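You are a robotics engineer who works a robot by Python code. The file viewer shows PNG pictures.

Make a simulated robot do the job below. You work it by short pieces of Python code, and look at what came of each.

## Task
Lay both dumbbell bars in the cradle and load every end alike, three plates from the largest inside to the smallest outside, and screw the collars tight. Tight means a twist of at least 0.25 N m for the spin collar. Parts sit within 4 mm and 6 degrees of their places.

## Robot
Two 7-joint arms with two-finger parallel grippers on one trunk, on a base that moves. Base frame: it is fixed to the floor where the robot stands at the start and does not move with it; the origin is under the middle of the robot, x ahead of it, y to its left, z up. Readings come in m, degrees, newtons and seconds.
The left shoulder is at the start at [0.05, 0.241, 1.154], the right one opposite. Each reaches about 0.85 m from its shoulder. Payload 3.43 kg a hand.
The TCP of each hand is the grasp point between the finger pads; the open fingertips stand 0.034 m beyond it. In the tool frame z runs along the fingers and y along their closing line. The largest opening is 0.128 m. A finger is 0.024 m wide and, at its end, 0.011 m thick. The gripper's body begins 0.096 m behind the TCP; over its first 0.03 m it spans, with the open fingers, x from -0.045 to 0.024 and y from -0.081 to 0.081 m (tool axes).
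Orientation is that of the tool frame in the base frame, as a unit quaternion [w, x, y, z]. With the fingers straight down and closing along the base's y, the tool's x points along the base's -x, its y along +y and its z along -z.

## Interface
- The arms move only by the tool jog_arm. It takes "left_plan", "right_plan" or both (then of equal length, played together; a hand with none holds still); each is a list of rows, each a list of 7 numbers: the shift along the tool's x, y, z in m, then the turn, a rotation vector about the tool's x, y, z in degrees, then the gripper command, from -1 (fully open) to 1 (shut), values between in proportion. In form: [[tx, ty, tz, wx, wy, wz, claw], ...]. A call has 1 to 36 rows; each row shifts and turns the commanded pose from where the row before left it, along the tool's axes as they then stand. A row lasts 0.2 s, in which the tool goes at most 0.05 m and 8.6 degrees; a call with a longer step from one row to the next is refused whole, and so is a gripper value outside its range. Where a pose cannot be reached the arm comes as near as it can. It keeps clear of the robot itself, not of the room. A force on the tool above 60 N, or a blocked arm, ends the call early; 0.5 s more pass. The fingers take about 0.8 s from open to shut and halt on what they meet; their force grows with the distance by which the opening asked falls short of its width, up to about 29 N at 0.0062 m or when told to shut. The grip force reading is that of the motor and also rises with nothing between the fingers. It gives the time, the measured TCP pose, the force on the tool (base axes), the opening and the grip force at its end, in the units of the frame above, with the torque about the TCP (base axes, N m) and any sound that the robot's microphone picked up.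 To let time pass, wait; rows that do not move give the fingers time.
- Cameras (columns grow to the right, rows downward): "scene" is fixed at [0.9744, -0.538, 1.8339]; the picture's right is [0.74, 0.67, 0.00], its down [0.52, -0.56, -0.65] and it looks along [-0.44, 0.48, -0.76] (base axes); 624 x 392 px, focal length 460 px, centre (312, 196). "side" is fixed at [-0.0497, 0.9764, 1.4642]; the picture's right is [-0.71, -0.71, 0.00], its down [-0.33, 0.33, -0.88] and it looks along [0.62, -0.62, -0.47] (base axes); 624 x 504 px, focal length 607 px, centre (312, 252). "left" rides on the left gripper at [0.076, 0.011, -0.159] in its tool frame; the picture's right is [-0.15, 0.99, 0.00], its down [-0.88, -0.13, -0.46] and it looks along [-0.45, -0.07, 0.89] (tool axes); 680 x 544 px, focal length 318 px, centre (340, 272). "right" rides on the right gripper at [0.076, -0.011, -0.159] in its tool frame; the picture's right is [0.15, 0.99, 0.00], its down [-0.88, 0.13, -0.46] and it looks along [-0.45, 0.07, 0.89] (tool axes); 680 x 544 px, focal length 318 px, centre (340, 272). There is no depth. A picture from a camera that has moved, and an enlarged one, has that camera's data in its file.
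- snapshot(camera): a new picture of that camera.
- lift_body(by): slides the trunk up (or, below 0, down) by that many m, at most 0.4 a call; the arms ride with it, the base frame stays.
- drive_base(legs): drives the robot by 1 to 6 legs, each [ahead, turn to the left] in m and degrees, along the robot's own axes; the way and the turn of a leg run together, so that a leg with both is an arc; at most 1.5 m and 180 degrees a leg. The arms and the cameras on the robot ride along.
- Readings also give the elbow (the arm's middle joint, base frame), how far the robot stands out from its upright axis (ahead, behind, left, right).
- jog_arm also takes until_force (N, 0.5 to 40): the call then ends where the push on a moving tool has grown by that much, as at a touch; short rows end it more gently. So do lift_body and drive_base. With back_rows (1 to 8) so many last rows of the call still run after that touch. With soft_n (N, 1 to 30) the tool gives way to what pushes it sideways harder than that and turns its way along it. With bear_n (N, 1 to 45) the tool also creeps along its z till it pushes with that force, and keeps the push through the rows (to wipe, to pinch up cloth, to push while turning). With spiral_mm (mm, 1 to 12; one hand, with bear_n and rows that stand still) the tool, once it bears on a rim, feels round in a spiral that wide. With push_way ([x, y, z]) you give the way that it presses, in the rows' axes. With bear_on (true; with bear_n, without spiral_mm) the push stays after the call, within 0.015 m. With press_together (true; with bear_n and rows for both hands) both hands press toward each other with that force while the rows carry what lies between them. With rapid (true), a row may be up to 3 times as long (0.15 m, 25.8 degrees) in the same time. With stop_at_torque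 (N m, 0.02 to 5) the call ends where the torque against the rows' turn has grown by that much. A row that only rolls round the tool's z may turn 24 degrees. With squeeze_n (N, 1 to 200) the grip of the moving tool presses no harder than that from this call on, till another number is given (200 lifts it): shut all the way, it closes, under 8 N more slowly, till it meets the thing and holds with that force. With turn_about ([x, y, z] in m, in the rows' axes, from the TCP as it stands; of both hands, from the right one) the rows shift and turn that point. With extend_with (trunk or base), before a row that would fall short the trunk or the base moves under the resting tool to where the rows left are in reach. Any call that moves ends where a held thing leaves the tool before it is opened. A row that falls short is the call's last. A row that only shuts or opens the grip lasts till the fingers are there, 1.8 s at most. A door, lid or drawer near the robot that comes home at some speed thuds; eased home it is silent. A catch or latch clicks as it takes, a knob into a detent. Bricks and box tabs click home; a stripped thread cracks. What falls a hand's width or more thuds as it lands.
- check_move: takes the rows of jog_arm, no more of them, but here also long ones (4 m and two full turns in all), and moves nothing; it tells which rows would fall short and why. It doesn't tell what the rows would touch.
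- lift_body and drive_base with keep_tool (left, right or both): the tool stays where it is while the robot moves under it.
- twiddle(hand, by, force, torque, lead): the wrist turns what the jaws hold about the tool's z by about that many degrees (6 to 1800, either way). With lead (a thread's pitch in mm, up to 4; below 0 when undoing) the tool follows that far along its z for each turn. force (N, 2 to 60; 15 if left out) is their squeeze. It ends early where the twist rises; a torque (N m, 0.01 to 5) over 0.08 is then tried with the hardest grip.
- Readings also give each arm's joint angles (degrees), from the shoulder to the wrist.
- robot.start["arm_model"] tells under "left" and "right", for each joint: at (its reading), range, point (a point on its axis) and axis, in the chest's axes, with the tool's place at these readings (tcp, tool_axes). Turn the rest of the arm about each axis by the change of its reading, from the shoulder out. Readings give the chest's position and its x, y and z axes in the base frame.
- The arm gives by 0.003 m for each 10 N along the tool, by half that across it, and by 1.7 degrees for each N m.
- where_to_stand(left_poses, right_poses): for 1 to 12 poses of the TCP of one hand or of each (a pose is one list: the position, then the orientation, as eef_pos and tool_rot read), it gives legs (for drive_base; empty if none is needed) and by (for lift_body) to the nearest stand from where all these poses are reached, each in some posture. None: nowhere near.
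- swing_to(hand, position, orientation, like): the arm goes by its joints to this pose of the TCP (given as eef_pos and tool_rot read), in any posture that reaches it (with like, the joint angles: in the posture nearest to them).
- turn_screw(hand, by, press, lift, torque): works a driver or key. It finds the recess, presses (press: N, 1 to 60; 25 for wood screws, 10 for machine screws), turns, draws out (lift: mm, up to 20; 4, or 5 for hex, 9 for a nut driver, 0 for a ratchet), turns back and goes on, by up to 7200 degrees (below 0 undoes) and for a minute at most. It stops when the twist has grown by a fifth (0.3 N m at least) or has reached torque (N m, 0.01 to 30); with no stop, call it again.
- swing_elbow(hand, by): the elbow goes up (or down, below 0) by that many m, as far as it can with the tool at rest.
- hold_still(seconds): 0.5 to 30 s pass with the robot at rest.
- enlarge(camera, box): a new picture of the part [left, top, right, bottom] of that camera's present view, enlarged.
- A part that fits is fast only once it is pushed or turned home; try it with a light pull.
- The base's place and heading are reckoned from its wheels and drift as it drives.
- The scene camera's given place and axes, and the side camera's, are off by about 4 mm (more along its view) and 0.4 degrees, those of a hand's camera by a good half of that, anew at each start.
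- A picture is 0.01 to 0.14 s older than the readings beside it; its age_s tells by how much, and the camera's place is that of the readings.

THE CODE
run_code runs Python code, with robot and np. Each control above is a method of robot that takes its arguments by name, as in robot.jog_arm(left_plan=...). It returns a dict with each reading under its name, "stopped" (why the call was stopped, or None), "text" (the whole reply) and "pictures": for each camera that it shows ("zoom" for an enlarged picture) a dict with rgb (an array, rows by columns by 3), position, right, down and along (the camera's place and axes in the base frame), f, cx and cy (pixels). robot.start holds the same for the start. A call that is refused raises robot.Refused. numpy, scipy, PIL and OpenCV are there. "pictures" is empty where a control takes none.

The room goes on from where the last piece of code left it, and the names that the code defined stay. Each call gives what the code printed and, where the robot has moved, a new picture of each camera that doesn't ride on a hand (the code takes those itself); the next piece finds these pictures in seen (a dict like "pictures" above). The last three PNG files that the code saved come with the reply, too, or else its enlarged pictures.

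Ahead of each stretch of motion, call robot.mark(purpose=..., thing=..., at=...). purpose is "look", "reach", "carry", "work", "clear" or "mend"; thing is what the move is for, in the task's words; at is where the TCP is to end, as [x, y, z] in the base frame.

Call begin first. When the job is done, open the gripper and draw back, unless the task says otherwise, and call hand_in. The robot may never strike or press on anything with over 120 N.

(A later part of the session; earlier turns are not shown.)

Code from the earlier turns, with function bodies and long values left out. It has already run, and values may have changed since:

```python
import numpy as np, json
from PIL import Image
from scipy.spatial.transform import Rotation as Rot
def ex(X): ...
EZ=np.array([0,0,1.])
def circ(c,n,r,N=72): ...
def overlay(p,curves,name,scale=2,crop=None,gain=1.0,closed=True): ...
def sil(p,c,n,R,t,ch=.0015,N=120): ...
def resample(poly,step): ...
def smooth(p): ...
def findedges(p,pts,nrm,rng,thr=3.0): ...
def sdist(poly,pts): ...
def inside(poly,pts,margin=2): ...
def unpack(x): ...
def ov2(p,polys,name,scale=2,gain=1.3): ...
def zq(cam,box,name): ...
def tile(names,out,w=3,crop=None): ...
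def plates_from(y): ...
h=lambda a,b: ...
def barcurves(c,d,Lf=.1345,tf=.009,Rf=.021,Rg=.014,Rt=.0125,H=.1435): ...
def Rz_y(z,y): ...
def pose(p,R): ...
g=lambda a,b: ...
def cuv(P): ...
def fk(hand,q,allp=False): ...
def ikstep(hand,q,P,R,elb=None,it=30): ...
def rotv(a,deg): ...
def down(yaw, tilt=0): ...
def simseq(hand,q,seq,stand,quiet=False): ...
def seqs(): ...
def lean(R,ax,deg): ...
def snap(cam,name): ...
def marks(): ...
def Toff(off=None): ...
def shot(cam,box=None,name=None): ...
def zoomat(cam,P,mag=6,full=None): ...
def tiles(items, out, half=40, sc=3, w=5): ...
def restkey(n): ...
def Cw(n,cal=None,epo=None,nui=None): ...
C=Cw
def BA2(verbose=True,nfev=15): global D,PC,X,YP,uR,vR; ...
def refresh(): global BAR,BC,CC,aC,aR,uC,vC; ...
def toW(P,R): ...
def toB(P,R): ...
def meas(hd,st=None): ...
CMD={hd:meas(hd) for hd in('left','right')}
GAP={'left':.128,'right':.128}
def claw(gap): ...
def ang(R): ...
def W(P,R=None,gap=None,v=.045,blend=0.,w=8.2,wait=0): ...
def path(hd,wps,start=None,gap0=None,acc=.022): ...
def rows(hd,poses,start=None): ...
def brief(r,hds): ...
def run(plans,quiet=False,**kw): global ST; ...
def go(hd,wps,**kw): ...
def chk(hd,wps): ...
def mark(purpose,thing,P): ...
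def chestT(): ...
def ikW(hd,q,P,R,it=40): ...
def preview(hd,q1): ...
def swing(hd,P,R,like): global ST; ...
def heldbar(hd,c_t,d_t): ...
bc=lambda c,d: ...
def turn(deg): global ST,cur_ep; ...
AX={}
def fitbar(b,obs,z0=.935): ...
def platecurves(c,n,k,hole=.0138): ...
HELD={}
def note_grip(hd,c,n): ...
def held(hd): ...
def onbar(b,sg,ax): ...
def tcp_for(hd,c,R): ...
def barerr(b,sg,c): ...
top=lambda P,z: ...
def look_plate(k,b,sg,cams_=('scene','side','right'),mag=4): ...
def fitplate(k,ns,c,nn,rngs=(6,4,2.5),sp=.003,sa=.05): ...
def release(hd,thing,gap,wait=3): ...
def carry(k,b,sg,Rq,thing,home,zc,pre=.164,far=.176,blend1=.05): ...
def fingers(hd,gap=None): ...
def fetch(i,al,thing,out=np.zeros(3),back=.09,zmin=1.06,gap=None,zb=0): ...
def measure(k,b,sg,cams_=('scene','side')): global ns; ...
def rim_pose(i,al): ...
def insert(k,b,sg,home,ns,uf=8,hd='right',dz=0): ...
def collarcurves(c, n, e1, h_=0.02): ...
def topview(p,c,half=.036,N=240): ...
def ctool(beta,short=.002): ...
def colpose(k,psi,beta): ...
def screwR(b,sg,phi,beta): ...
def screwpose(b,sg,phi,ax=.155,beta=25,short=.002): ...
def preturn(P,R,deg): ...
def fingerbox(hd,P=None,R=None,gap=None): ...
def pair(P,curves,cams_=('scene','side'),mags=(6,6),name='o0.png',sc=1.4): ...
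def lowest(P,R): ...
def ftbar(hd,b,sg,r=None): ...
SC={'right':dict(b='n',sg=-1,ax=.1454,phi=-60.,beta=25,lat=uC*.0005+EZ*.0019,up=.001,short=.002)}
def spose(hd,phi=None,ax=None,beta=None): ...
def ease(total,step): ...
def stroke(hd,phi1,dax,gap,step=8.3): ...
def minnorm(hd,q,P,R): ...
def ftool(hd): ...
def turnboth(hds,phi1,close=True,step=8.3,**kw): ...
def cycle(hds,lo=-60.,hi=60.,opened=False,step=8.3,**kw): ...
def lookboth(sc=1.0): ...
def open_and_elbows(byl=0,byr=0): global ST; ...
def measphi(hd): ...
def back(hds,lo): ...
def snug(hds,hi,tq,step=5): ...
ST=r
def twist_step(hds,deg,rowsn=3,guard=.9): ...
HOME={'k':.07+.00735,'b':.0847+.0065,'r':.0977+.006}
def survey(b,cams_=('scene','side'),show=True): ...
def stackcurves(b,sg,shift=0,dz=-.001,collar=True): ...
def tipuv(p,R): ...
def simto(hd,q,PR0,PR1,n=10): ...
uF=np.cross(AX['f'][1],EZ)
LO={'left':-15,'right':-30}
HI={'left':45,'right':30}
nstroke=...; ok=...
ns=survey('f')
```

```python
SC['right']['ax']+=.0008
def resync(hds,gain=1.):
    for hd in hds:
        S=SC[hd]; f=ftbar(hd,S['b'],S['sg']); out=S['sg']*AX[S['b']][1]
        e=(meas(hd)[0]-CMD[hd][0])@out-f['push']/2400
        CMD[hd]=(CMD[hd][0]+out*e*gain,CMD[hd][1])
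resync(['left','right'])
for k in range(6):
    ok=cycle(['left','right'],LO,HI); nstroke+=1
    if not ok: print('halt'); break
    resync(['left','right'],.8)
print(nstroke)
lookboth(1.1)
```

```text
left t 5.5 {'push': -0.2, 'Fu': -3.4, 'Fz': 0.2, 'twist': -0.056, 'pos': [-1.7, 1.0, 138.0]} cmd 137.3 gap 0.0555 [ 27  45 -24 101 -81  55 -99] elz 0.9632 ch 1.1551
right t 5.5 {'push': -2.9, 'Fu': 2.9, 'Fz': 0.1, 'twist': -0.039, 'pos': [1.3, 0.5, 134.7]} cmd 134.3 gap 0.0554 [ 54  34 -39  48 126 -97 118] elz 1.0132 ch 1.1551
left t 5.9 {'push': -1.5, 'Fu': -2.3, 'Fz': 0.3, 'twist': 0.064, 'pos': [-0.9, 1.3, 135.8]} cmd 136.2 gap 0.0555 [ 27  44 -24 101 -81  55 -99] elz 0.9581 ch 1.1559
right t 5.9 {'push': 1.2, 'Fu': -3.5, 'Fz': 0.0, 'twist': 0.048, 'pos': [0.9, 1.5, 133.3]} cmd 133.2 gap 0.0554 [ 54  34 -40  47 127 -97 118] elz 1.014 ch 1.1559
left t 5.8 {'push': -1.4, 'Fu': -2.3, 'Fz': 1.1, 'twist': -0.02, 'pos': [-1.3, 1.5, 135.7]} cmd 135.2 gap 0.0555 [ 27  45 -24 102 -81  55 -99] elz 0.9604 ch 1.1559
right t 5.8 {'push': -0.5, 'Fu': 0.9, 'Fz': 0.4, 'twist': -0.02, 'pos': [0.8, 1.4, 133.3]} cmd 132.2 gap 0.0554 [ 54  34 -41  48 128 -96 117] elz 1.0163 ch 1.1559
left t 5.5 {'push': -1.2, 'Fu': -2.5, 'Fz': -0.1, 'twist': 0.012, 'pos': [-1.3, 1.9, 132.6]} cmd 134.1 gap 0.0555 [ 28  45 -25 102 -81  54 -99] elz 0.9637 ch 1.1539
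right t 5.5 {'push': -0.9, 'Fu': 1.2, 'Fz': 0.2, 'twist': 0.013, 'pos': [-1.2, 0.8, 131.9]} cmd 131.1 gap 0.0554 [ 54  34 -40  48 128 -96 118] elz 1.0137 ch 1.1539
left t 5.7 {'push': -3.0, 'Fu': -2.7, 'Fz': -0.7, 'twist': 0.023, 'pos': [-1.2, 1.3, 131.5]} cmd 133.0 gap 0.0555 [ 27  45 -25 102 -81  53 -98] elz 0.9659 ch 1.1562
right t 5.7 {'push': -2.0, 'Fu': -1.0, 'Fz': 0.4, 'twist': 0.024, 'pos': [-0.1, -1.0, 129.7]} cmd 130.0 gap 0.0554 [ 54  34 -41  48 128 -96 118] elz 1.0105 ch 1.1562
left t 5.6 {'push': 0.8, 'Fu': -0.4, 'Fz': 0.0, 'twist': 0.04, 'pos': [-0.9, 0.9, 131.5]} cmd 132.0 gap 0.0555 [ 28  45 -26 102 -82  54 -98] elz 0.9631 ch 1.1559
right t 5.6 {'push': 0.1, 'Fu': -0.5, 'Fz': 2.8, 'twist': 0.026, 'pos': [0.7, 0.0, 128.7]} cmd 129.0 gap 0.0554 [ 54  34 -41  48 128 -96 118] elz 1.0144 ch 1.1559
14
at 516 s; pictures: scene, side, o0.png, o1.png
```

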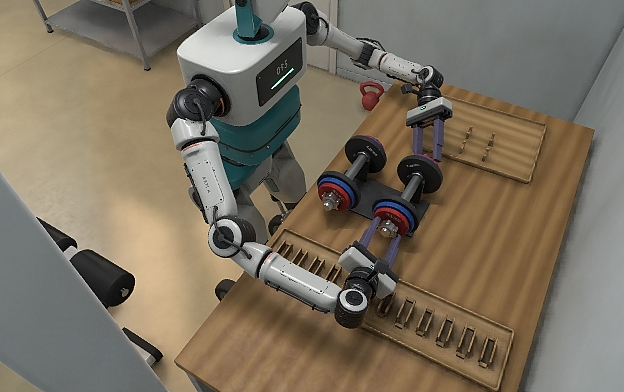

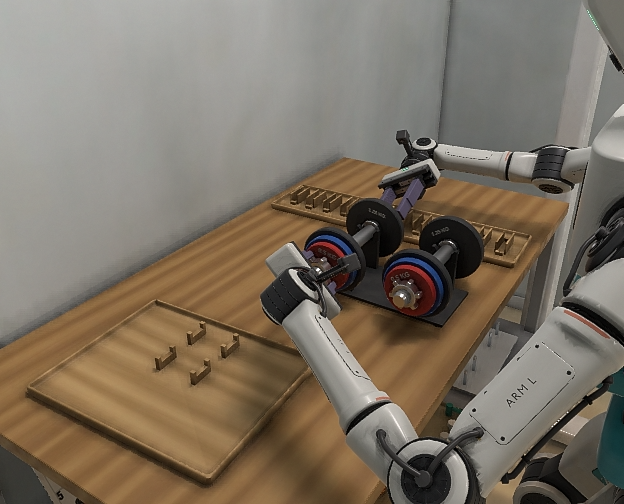

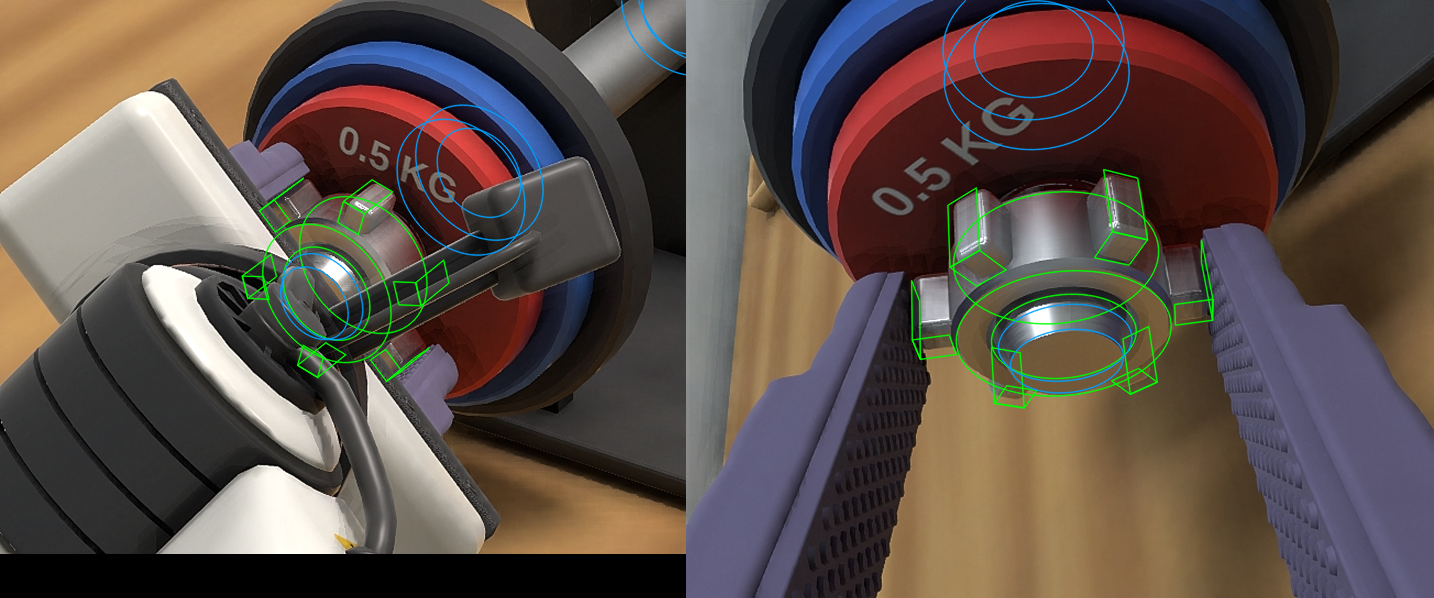

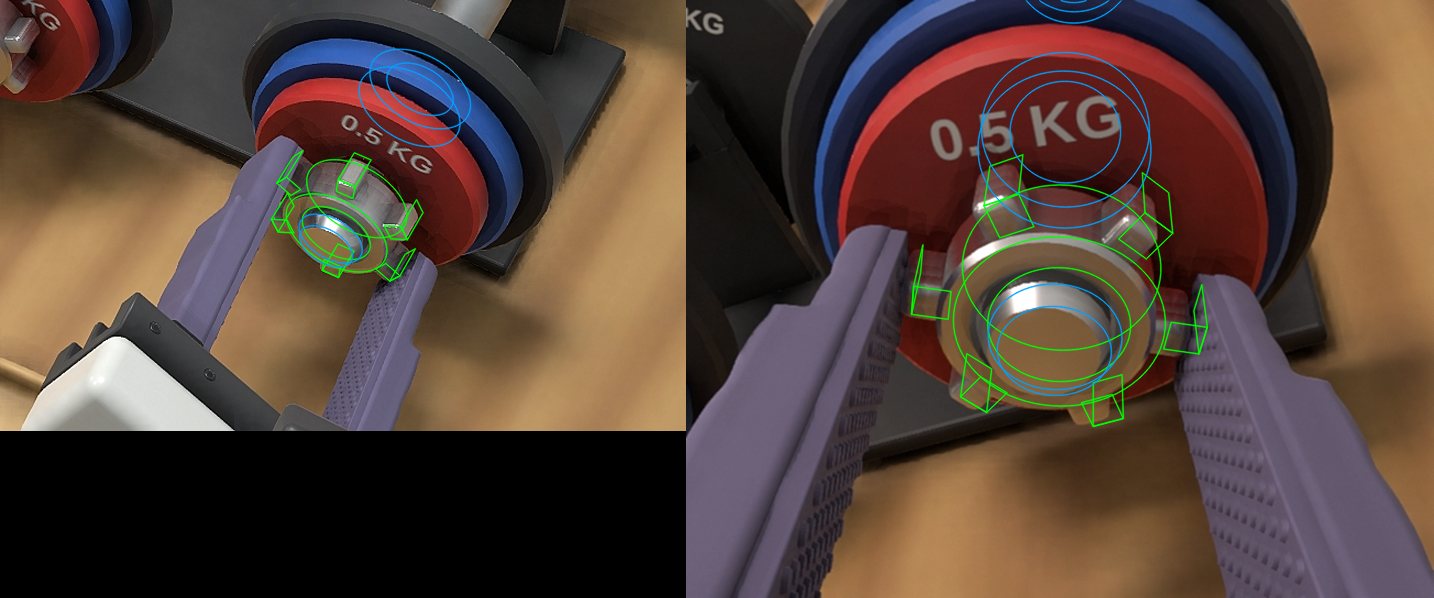

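```python
SC['right']['lat']=SC['right']['lat']+EZ*.0015
SC['left']['lat']=SC['left']['lat']-uF*.0004
for k in range(7):
    ok=cycle(['left','right'],LO,HI); nstroke+=1
    if not ok or max(abs(ftbar(hd,'f',SC[hd]['sg'])['twist']) for hd in SC)>.16: print('halt'); break
    resync(['left','right'],.8)
print(nstroke)
lookboth(1.1)
pair(onbar('f',-1,.11),stackcurves('f',-1),cams_=('scene',),mags=(8,),sc=1.3,name='o2.png')
```

```text
left t 5.7 {'push': -0.3, 'Fu': 0.8, 'Fz': -1.0, 'twist': 0.028, 'pos': [-0.9, 0.6, 130.9]} cmd 130.9 gap 0.0555 [ 28  46 -27 102 -81  53 -98] elz 0.9666 ch 1.1557
right t 5.7 {'push': -0.8, 'Fu': 0.2, 'Fz': -0.9, 'twist': 0.016, 'pos': [1.7, 0.5, 130.0]} cmd 127.9 gap 0.0554 [ 54  34 -40  48 128 -96 118] elz 1.0118 ch 1.1557
left t 5.8 {'push': -1.2, 'Fu': -3.1, 'Fz': 1.5, 'twist': 0.064, 'pos': [-1.3, 0.9, 128.7]} cmd 129.9 gap 0.0555 [ 28  45 -26 102 -81  53 -98] elz 0.966 ch 1.1566
right t 5.8 {'push': 1.0, 'Fu': 3.4, 'Fz': -0.5, 'twist': 0.021, 'pos': [-0.4, 1.2, 125.7]} cmd 126.9 gap 0.0554 [ 54  34 -42  49 128 -95 118] elz 1.0153 ch 1.1566
left t 5.5 {'push': -3.6, 'Fu': -0.5, 'Fz': 1.0, 'twist': 0.095, 'pos': [-1.4, 1.5, 128.1]} cmd 128.8 gap 0.0555 [ 28  46 -27 102 -80  52 -99] elz 0.9704 ch 1.1557
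right t 5.5 {'push': -2.1, 'Fu': -2.0, 'Fz': 0.0, 'twist': 0.046, 'pos': [-0.6, 0.7, 125.8]} cmd 125.8 gap 0.0554 [ 54  34 -42  48 128 -95 118] elz 1.0179 ch 1.1557
left t 5.7 {'push': -1.1, 'Fu': -2.9, 'Fz': -0.7, 'twist': -0.026, 'pos': [-1.9, 1.3, 126.2]} cmd 127.8 gap 0.0555 [ 29  46 -28 102 -80  51 -98] elz 0.9697 ch 1.1562
right t 5.7 {'push': 1.8, 'Fu': 1.0, 'Fz': 0.0, 'twist': 0.012, 'pos': [0.4, 0.5, 125.0]} cmd 124.8 gap 0.0554 [ 55  35 -44  49 130 -94 118] elz 1.0184 ch 1.1562
left t 5.4 {'push': -3.4, 'Fu': -1.8, 'Fz': 0.1, 'twist': 0.038, 'pos': [-2.0, 1.4, 126.2]} cmd 126.7 gap 0.0555 [ 29  46 -28 102 -80  52 -98] elz 0.9683 ch 1.1566
right t 5.4 {'push': -2.2, 'Fu': -1.7, 'Fz': 0.1, 'twist': 0.041, 'pos': [-0.0, 0.2, 124.8]} cmd 123.7 gap 0.0554 [ 54  34 -42  49 129 -94 118] elz 1.0105 ch 1.1566
left t 6.1 {'push': -0.4, 'Fu': 0.5, 'Fz': 0.3, 'twist': 0.039, 'pos': [-0.3, 0.5, 125.4]} cmd 125.6 gap 0.0555 [ 29  46 -29 102 -80  51 -98] elz 0.9703 ch 1.1561
right t 6.1 {'push': -1.3, 'Fu': -2.8, 'Fz': 0.9, 'twist': 0.004, 'pos': [0.6, 0.7, 123.1]} cmd 122.6 gap 0.0554 [ 55  35 -44  49 130 -94 118] elz 1.0156 ch 1.1561
left t 5.6 {'push': -0.4, 'Fu': -4.8, 'Fz': -0.2, 'twist': 0.055, 'pos': [-1.9, 1.4, 124.3]} cmd 124.6 gap 0.0555 [ 30  47 -30 102 -80  51 -98] elz 0.9734 ch 1.1557
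right t 5.6 {'push': -0.5, 'Fu': 0.7, 'Fz': 0.5, 'twist': 0.033, 'pos': [0.4, 1.0, 122.4]} cmd 121.6 gap 0.0554 [ 54  34 -43  50 130 -94 118] elz 1.0143 ch 1.1557
21
at 556 s; pictures: scene, side, o0.png, o1.png, o2.png
```

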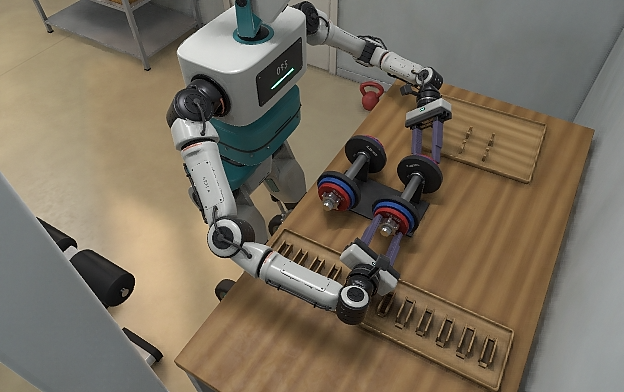

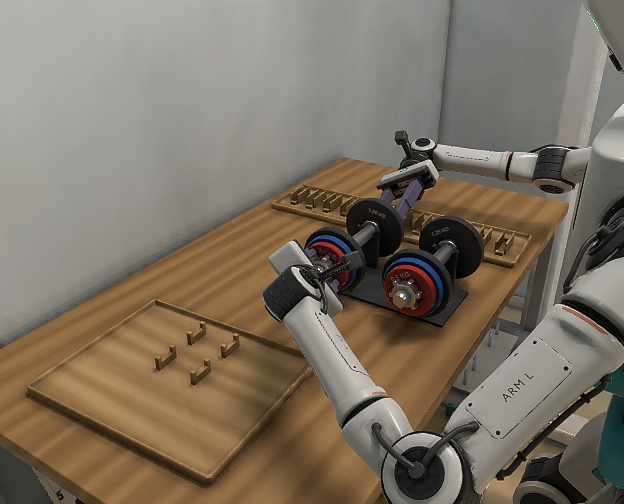

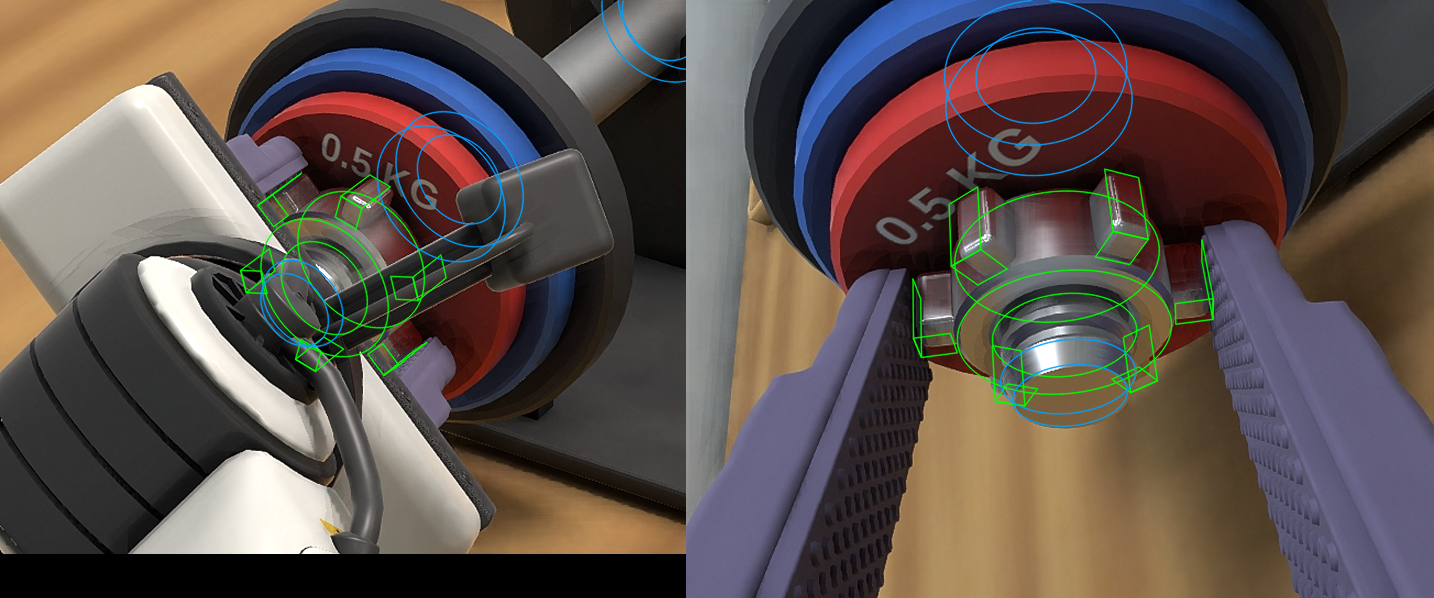

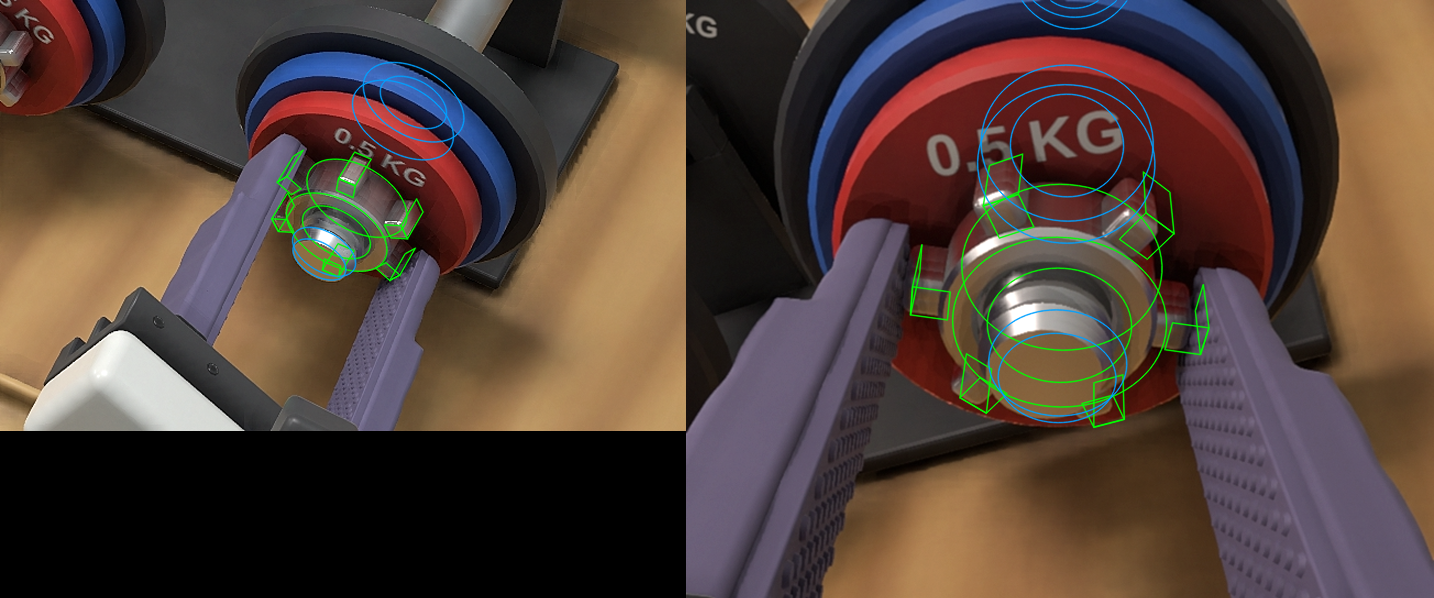

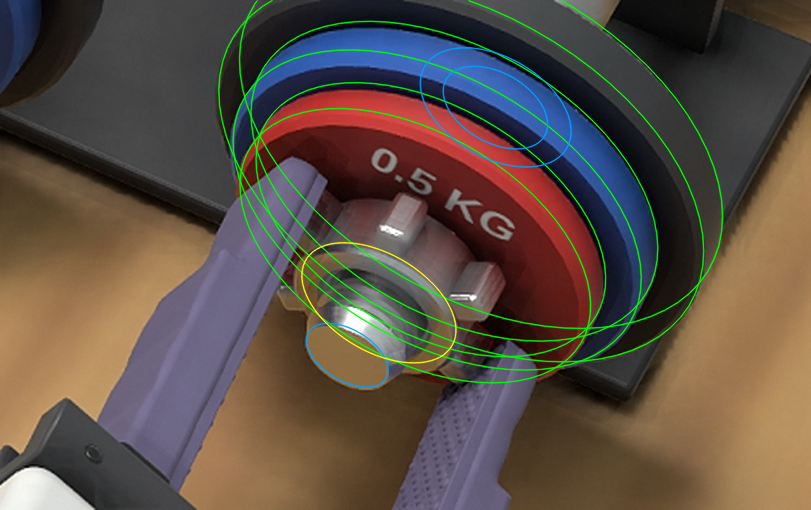

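```python
hds=['left','right']
for k in range(4):
    back(hds,LO)
    r=snug(hds,HI,.25,step=7); nstroke+=1
    if r['stopped'] or max(abs(ftbar(hd,'f',SC[hd]['sg'])['twist']) for hd in SC)>.18: print('halt',r['stopped']); break
    resync(hds,.8)
print(nstroke,{hd:round(SC[hd]['phi'],1) for hd in hds})
lookboth(1.1)
pair(onbar('f',-1,.11),stackcurves('f',-1),cams_=('scene',),mags=(8,),sc=1.3,name='o2.png')
```

```text
left t 2.3 {'push': -2.7, 'Fu': -0.8, 'Fz': 1.3, 'twist': 0.1, 'pos': [-2.2, 0.8, 121.1]} cmd ax 123.5 gap 0.0555 q [ 30  47 -31 102 -80  50 -98] el z 0.9752
right t 2.3 {'push': -1.5, 'Fu': -2.2, 'Fz': -4.9, 'twist': 0.051, 'pos': [-0.0, 0.9, 118.9]} cmd ax 120.5 gap 0.0554 q [ 54  34 -42  50 128 -94 118] el z 1.0126
left t=570.5 at [0.5832 0.3362 0.9448] meas-cmd mm [1.1 1.4 0.8] deg [-1.56  7.8  -0.47] F [-0.1, -0.8, 0.5] T [0.13, -0.17, 0.02] gap 0.0556 grip 29.1 q [34.7, 46.8, -33.2, 99.3, -78.4, 54.4, -90.8] chest z 1.1563
right t=570.5 at [0.6554 0.044  0.9399] meas-cmd mm [-2.7 -1.4 -2.6] deg [ 1.73 -7.28 -0.27] F [0.4, -0.9, 0.0] T [0.03, 0.24, -0.01] gap 0.0554 grip 29.0 q [51.1, 35.1, -38.5, 54.3, 126.4, -91.6, 113.4] chest z 1.1563
  >> left joints allow a turn about the tool's z of: [80.0, -340.0] | right joints allow a turn about the tool's z of: [60.0, -290.0] | stopped in row 10 (right hand): the torque grew by the amount asked; the commanded pose is now the measured one
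STOPPED: stopped in row 10 (right hand): the torque grew by the amount asked; the commanded pose is now the measured one
left t 2.4 {'push': -0.8, 'Fu': -0.3, 'Fz': 0.5, 'twist': -0.192, 'pos': [0.4, -0.3, 124.0]} cmd ax 122.5 gap 0.0556 q [ 35  47 -33  99 -78  54 -91] el z 0.985
right t 2.4 {'push': 1.0, 'Fu': 0.2, 'Fz': 0.0, 'twist': -0.23, 'pos': [-0.7, 0.2, 120.4]} cmd ax 119.5 gap 0.0554 q [ 51  35 -38  54 126 -92 113] el z 1.0027
left stopped at 37.0
right stopped at 22.5
halt stopped in row 10 (right hand): the torque grew by the amount asked; the commanded pose is now the measured one
23 {'left': 37.0, 'right': 22.5}
at 571 s; pictures: scene, side, o0.png, o1.png, o2.png
```

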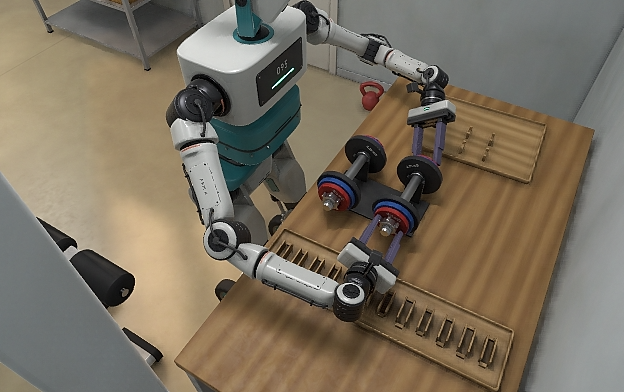

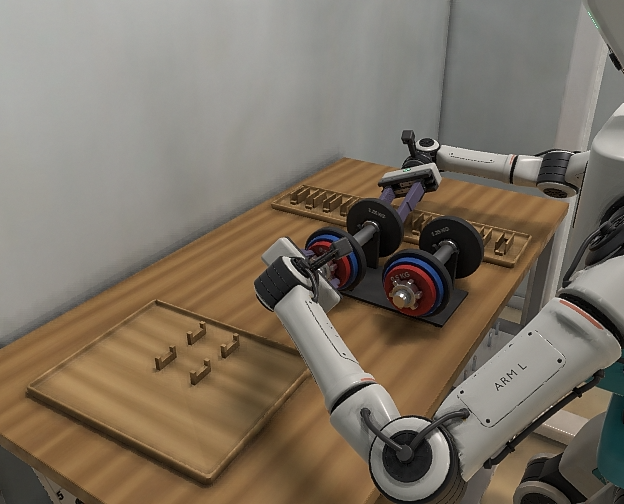

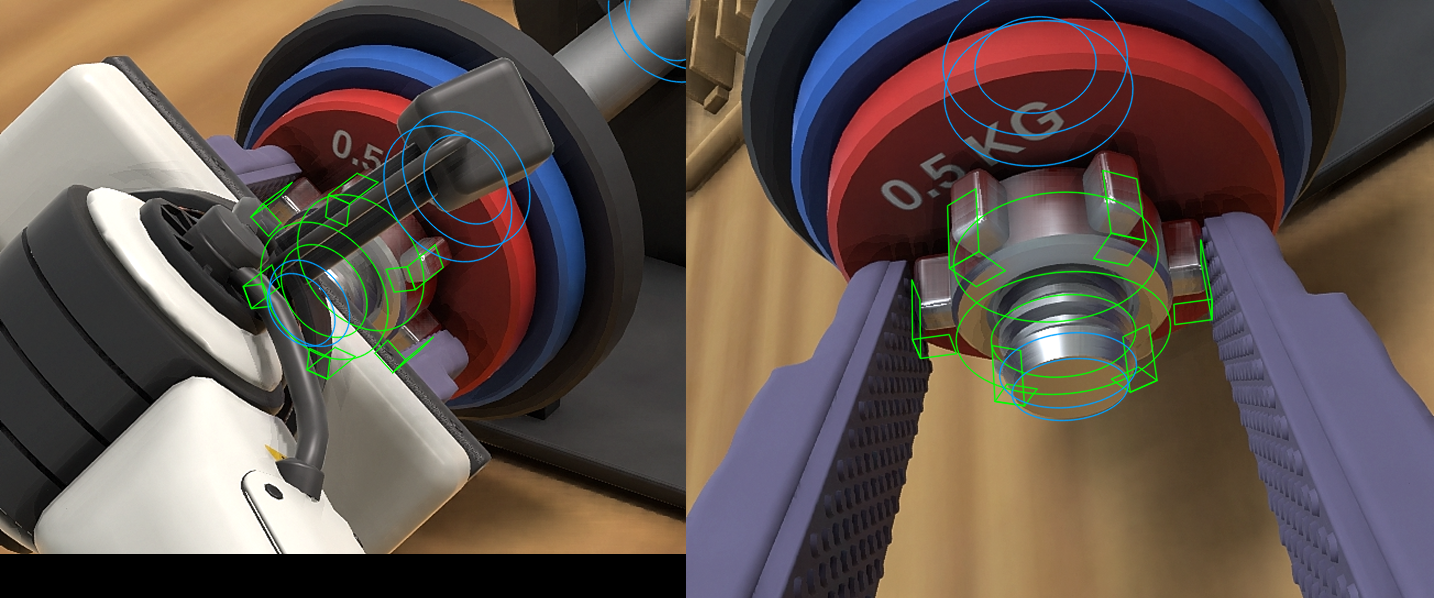

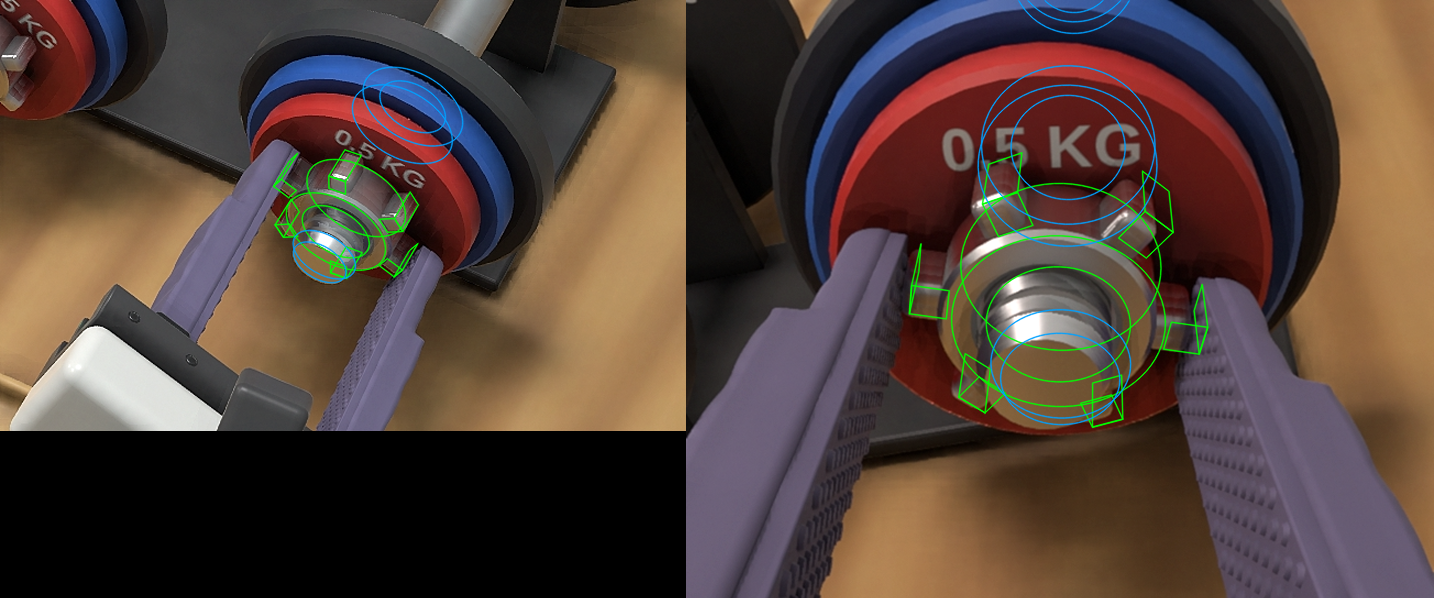

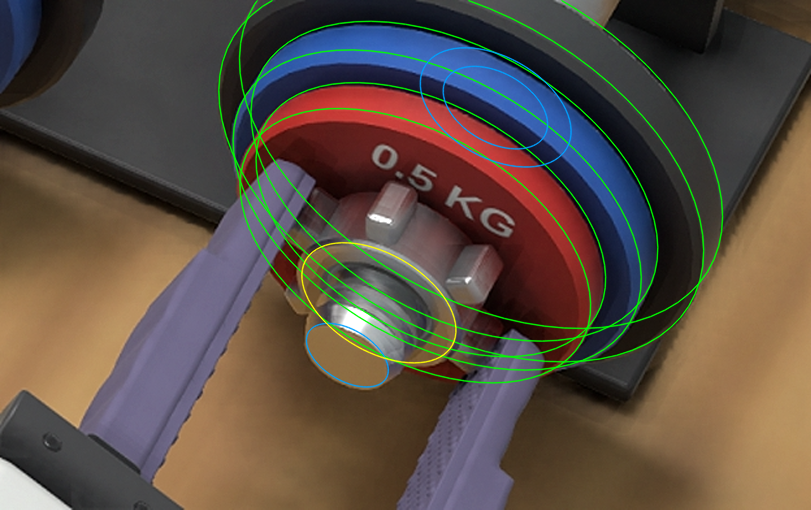

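```python
for hd in hds: CMD[hd]=meas(hd)
o=twist_step(hds,5)
print(ST['stopped'], [l for l in ST['text'].split('\n') if 'sound' in l])
```

```text
left cmd 42.0 meas 40.7 {'push': -0.5, 'Fu': 1.7, 'Fz': 2.0, 'twist': 0.781, 'pos': [-1.6, 0.1, 122.8]} gap 0.0556
right cmd 27.5 meas 25.5 {'push': 1.1, 'Fu': -2.0, 'Fz': 0.0, 'twist': 0.592, 'pos': [0.5, 1.5, 120.7]} gap 0.0556
None []
at 573 s; pictures: scene, side
```

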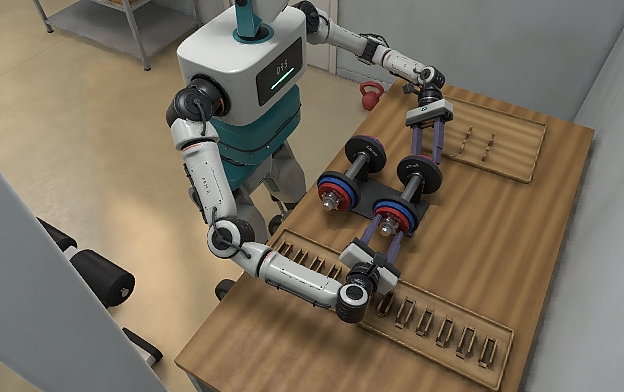

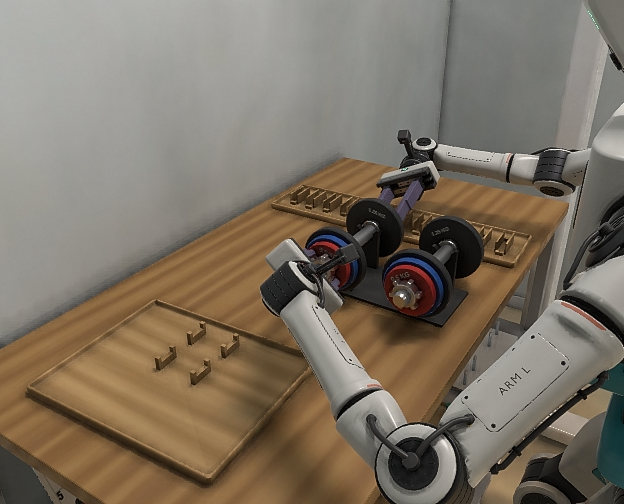

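```python
for b in('f','n'):
    ns=survey(b)
    for sg in(1,-1):
        c,nn=fitplate('k',ns[sg],onbar(b,sg,HOME['k'])-EZ*.001,AX[b][1]); print(b,sg,'black',barerr(b,sg,c))
print(HOME)
pair(onbar('f',1,.1),stackcurves('f',1),mags=(8,8),sc=1.2)
pair(onbar('f',-1,.1),stackcurves('f',-1),mags=(8,8),sc=1.2,name='o1.png')
bl=stackcurves('f',1)+stackcurves('f',-1)
n1=zoomat('left',onbar('f',1,.1),2.2); n2=zoomat('right',onbar('f',-1,.1),2.2)
Image.fromarray(np.hstack([C(n1)['rgb'],C(n2)['rgb']]).astype(np.uint8)).save('o2.png')
```

```text
fit shift mm [ 0.1 -0.6 -0.4] tilt deg [-0.  0.] n [96, 142] med 0.21
f 1 black [-0.  -1.4 76.7]
fit shift mm [ 0.2 -0.7 -0.2] tilt deg [-0.   0.1] n [83, 130] med 0.3
f -1 black [ 0.1 -1.2 78. ]
fit shift mm [ 1.1 -0.9 -0.8] tilt deg [0.1 0. ] n [90, 158] med 0.22
n 1 black [ 0.8 -1.8 76.2]
fit shift mm [ 1.  -1.1 -0.7] tilt deg [ 0.  -0.1] n [90, 138] med 0.2
n -1 black [ 0.8 -1.7 78.6]
{'k': 0.07735, 'b': 0.0912, 'r': 0.1037}
at 573 s; pictures: o0.png, o1.png, o2.png
```

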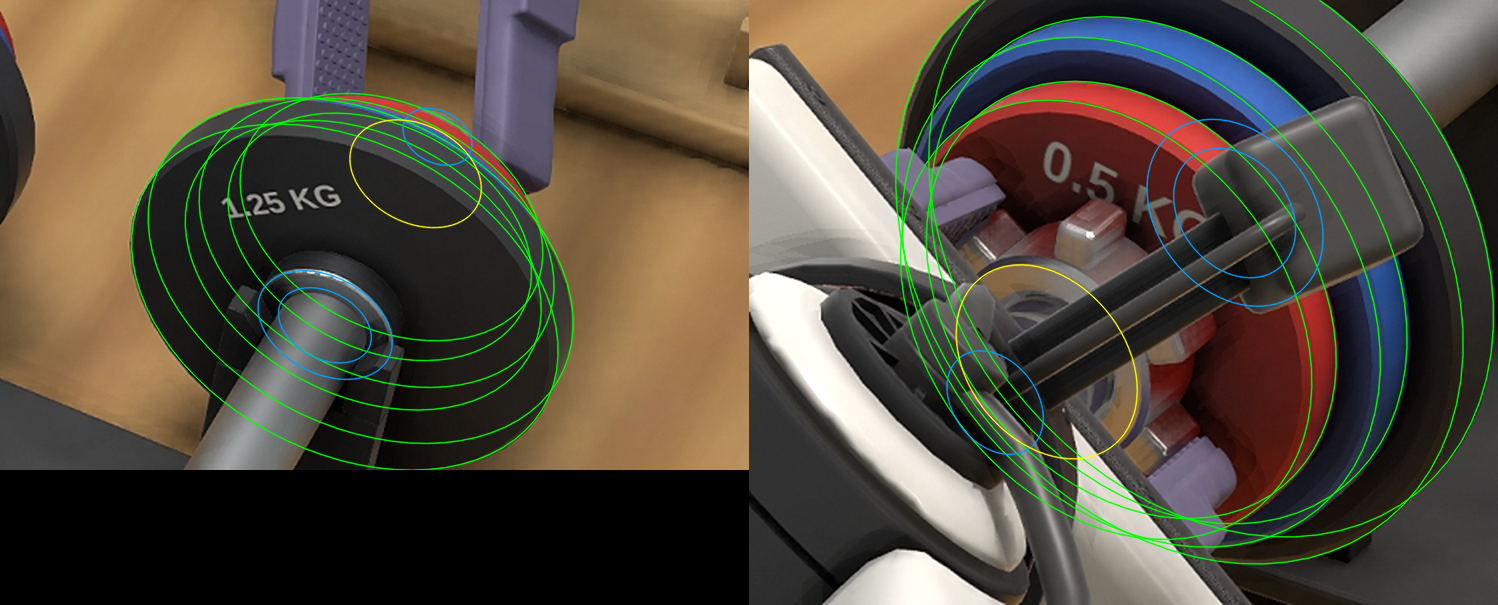

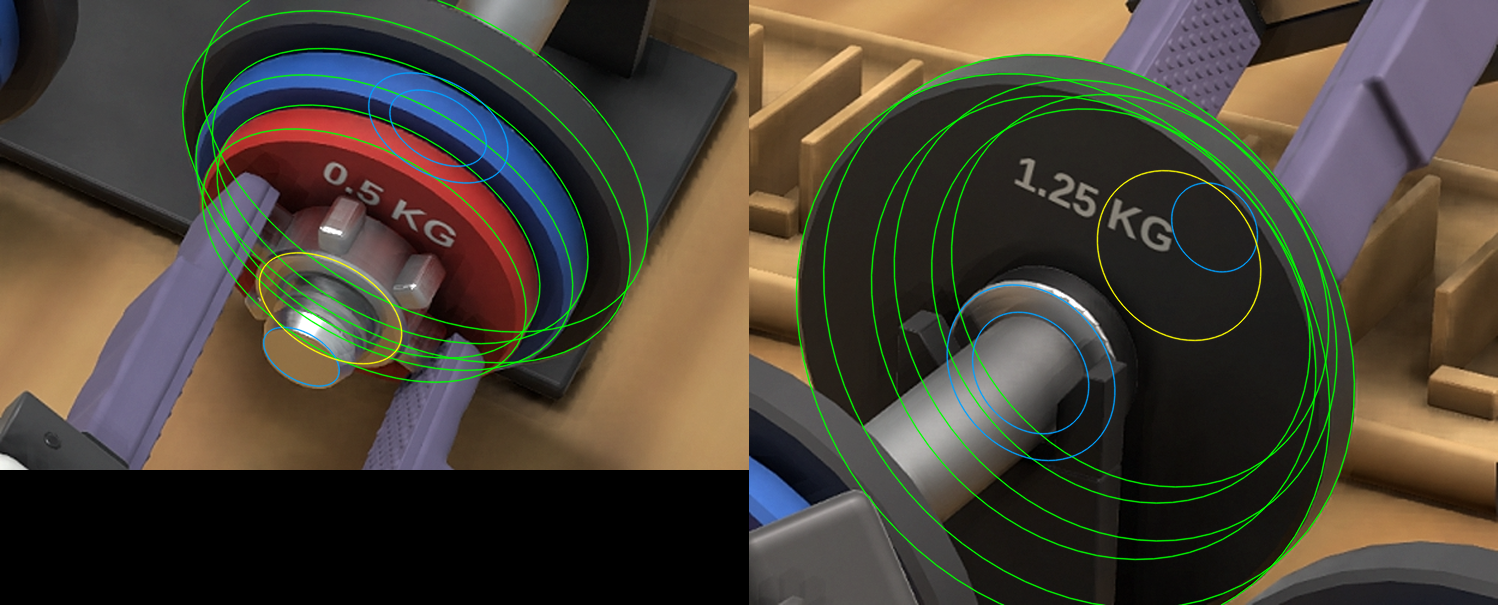

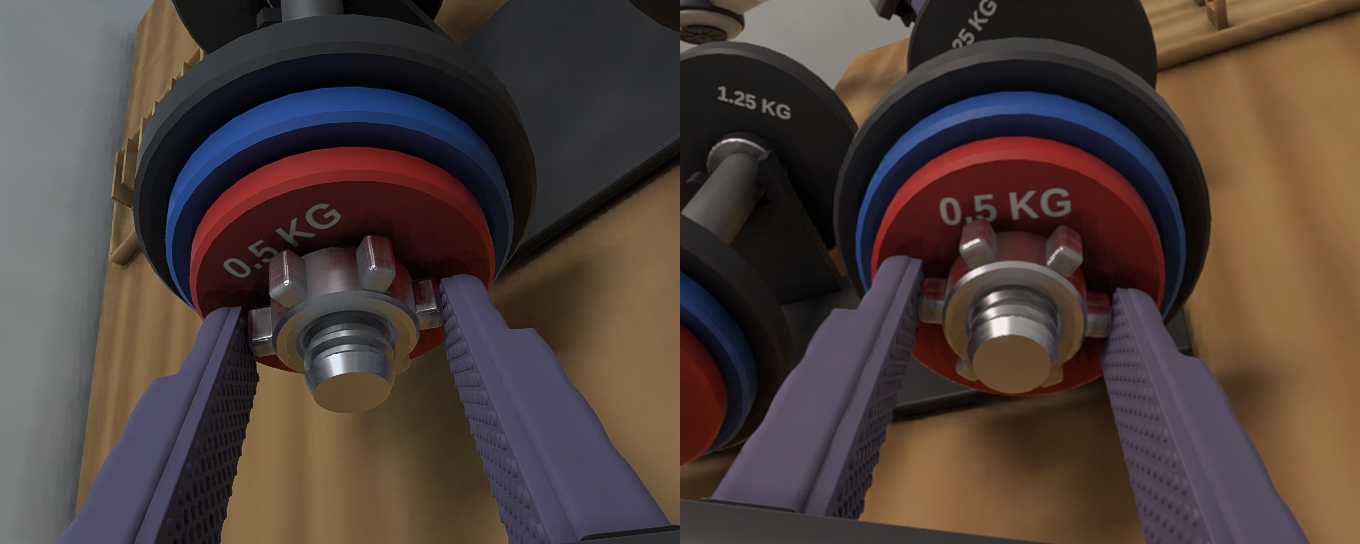

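```python
pl_={}; end={}
for hd in hds:
    P,R=CMD[hd]; out=SC[hd]['sg']*AX['f'][1]
    Pe=P+out*.13+EZ*.13-uF*.09
    Re=rotv(np.cross(-out,-EZ),15 if hd=='left' else 25)@R
    p=[(P,R,.075)]
    GAP[hd]=.075
    p+=path(hd,[W(P+out*.06+EZ*.012,R,gap=.075,v=.025,blend=.025),W(Pe,Re,gap=.075,v=.04)])
    GAP[hd]=0.
    pl_[hd]=p; end[hd]=Pe
    q=np.array(ST[hd+'_joint angles'])
    for a in p:
        q,el=minnorm(hd,q,a[0],a[1]); print(hd,barerr('f',SC[hd]['sg'],a[0]+a[1]@HELD[hd][0]),np.round(a[1][:,2],2),round(lowest(a[0],a[1]),3),a[2],np.round(q).astype(int),np.round(el,2))
n=max(len(p) for p in pl_.values())
print(robot.check_move(**{hd+'_plan':rows(hd,p+[p[-1]]*(n-len(p))) for hd,p in pl_.items()})['text'])
```

```text
left [  0.4  -0.3 123.9] [ 0.52 -0.76 -0.4 ] 0.923 0.075 [ 32  47 -32 100 -79  52 -96] [0.17 0.59 0.98]
left [  0.4   2.7 139.2] [ 0.52 -0.76 -0.4 ] 0.926 0.075 [ 32  48 -30 100 -76  53 -98] [0.17 0.6  0.98]
left [  0.4   7.5 162.6] [ 0.52 -0.76 -0.4 ] 0.931 0.075 [  31   51  -28   99  -73   55 -100] [0.16 0.6  0.99]
left [ -4.4  17.  183.8] [ 0.52 -0.75 -0.4 ] 0.941 0.075 [  30   53  -26   99  -70   57 -102] [0.15 0.61 1.  ]
left [-22.2  39.5 202.2] [ 0.51 -0.73 -0.45] 0.971 0.075 [ 30  59 -24 104 -69  58 -98] [0.13 0.63 1.02]
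left [-43.1  65.3 219.3] [ 0.51 -0.7  -0.5 ] 1.004 0.075 [ 30  65 -21 108 -68  60 -94] [0.12 0.64 1.05]
left [-63.9  91.1 236.4] [ 0.5  -0.67 -0.55] 1.037 0.075 [ 30  72 -18 112 -65  63 -92] [0.1  0.65 1.08]
left [-82.  113.5 251.3] [ 0.49 -0.64 -0.59] 1.066 0.075 [ 30  77 -14 114 -62  65 -90] [0.08 0.66 1.1 ]
left [-89.6 122.8 257.5] [ 0.49 -0.63 -0.6 ] 1.078 0.075 [ 30  80 -13 115 -61  66 -90] [0.08 0.66 1.11]
right [ -0.7   0.2 120.3] [-0.32  0.92 -0.23] 0.91 0.075 [ 52  34 -39  51 127 -94 117] [ 0.44 -0.24  1.01]
right [ -0.7   3.2 135.6] [-0.32  0.92 -0.23] 0.913 0.075 [ 53  35 -39  49 127 -96 116] [ 0.44 -0.24  1.01]
right [ -0.7   8.  158.9] [-0.32  0.92 -0.23] 0.918 0.075 [ 55  36 -39  46 127 -99 115] [ 0.44 -0.24  1.02]
right [ -5.5  17.4 180.1] [-0.32  0.92 -0.24] 0.929 0.075 [  56   38  -39   46  128 -101  115] [ 0.44 -0.26  1.03]
right [-23.3  38.7 198.6] [-0.31  0.89 -0.33] 0.963 0.075 [  55   45  -38   56  127 -100  122] [ 0.43 -0.29  1.04]
right [-44.1  63.3 215.9] [-0.3   0.85 -0.42] 1.001 0.075 [  56   51  -38   66  127 -100  129] [ 0.41 -0.31  1.06]
right [-65.   88.  233.4] [-0.29  0.81 -0.51] 1.039 0.075 [  59   56  -38   72  126 -102  134] [ 0.4  -0.33  1.07]
right [-83.1 109.5 248.8] [-0.28  0.76 -0.59] 1.071 0.075 [  62   59  -38   77  125 -104  139] [ 0.4  -0.34  1.09]
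right [-90.7 118.5 255.3] [-0.28  0.74 -0.61] 1.085 0.075 [  63   60  -38   78  125 -106  141] [ 0.39 -0.35  1.1 ]
every row is in reach
at 573 s; pictures: scene, side
```

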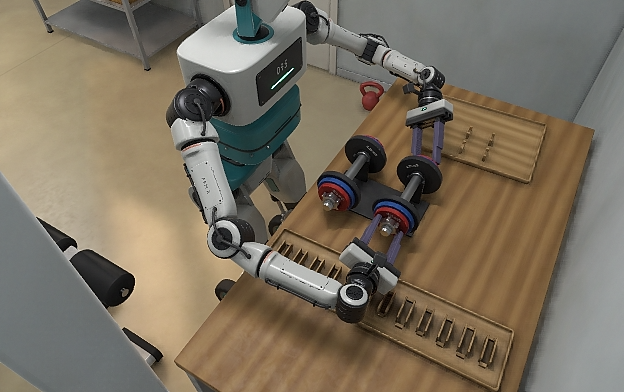

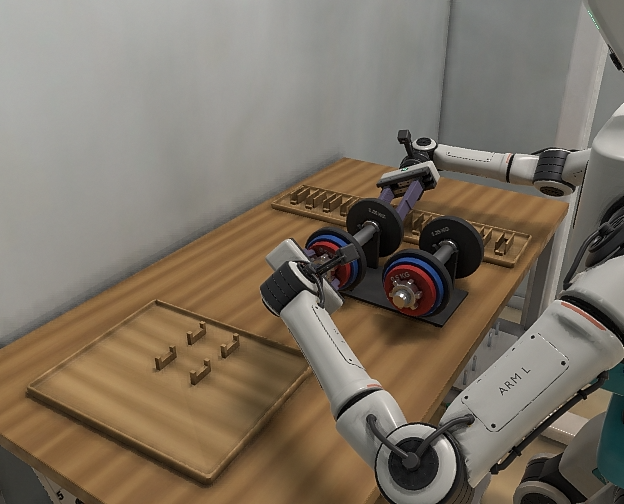

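```python
mark('clear','spin collars',end['right'])
r=run(pl_)
print([l for l in ST['text'].split('\n') if 'sound' in l])
for b in('f','n'):
    ns=survey(b)
    for sg in(1,-1):
        c,nn=fitplate('k',ns[sg],onbar(b,sg,HOME['k'])-EZ*.001,AX[b][1]); print(b,sg,'black',barerr(b,sg,c))
mid=(AX['f'][0]+AX['n'][0])/2
pair(mid,[],mags=(3,3),sc=1.3,name='o0.png')
ims=[]
for cam,sg in(('scene',-1),('side',1)):
    row=[]
    for b in('n','f'):
        n=zoomat(cam,onbar(b,sg,.105),6); row.append(overlay(C(n),stackcurves(b,sg),None,1.15,gain=1.2))
    ims.append(np.hstack(row))
Image.fromarray(ims[0]).save('o1.png'); Image.fromarray(ims[1]).save('o2.png')
```

```text
left t=575.5 at [0.4676 0.4425 1.0758] meas-cmd mm [ 0.7 -1.6  1.7] deg [ 0.03 -0.02  0.15] F [0.0, -0.3, 0.9] T [-0.02, 0.0, 0.01] gap 0.0754 grip 0.0 q [30.9, 79.4, -12.8, 115.7, -61.0, 66.0, -88.9] chest z 1.156
right t=575.5 at [ 0.5953 -0.1018  1.0697] meas-cmd mm [0.1 0.1 0. ] deg [ 0.17 -0.85  0.05] F [-0.4, 0.1, -0.1] T [0.03, 0.01, 0.01] gap 0.0748 grip 0.1 q [63.5, 61.0, -38.1, 78.8, 125.2, -105.0, 140.3] chest z 1.156
  >> left joints allow a turn about the tool's z of: [90.0, -260.0] | right joints allow a turn about the tool's z of: [30.0, -310.0]
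[]
fit shift mm [ 0.5 -0.2  0.3] tilt deg [-1.  -0.8] n [94, 50] med 0.39
f 1 black [ 0.5 -0.7 77.1]
fit shift mm [ 0.4 -0.7 -0.2] tilt deg [0.1 0. ] n [81, 99] med 0.31
f -1 black [ 0.3 -1.2 78.1]
fit shift mm [ 1.1 -0.9 -0.8] tilt deg [-0.   0.1] n [90, 167] med 0.22
n 1 black [ 0.9 -1.8 76.3]
fit shift mm [ 1.1 -1.1 -0.7] tilt deg [ 0.1 -0. ] n [92, 138] med 0.21
n -1 black [ 0.8 -1.7 78.6]
at 576 s; pictures: scene, side, o0.png, o1.png, o2.png
```

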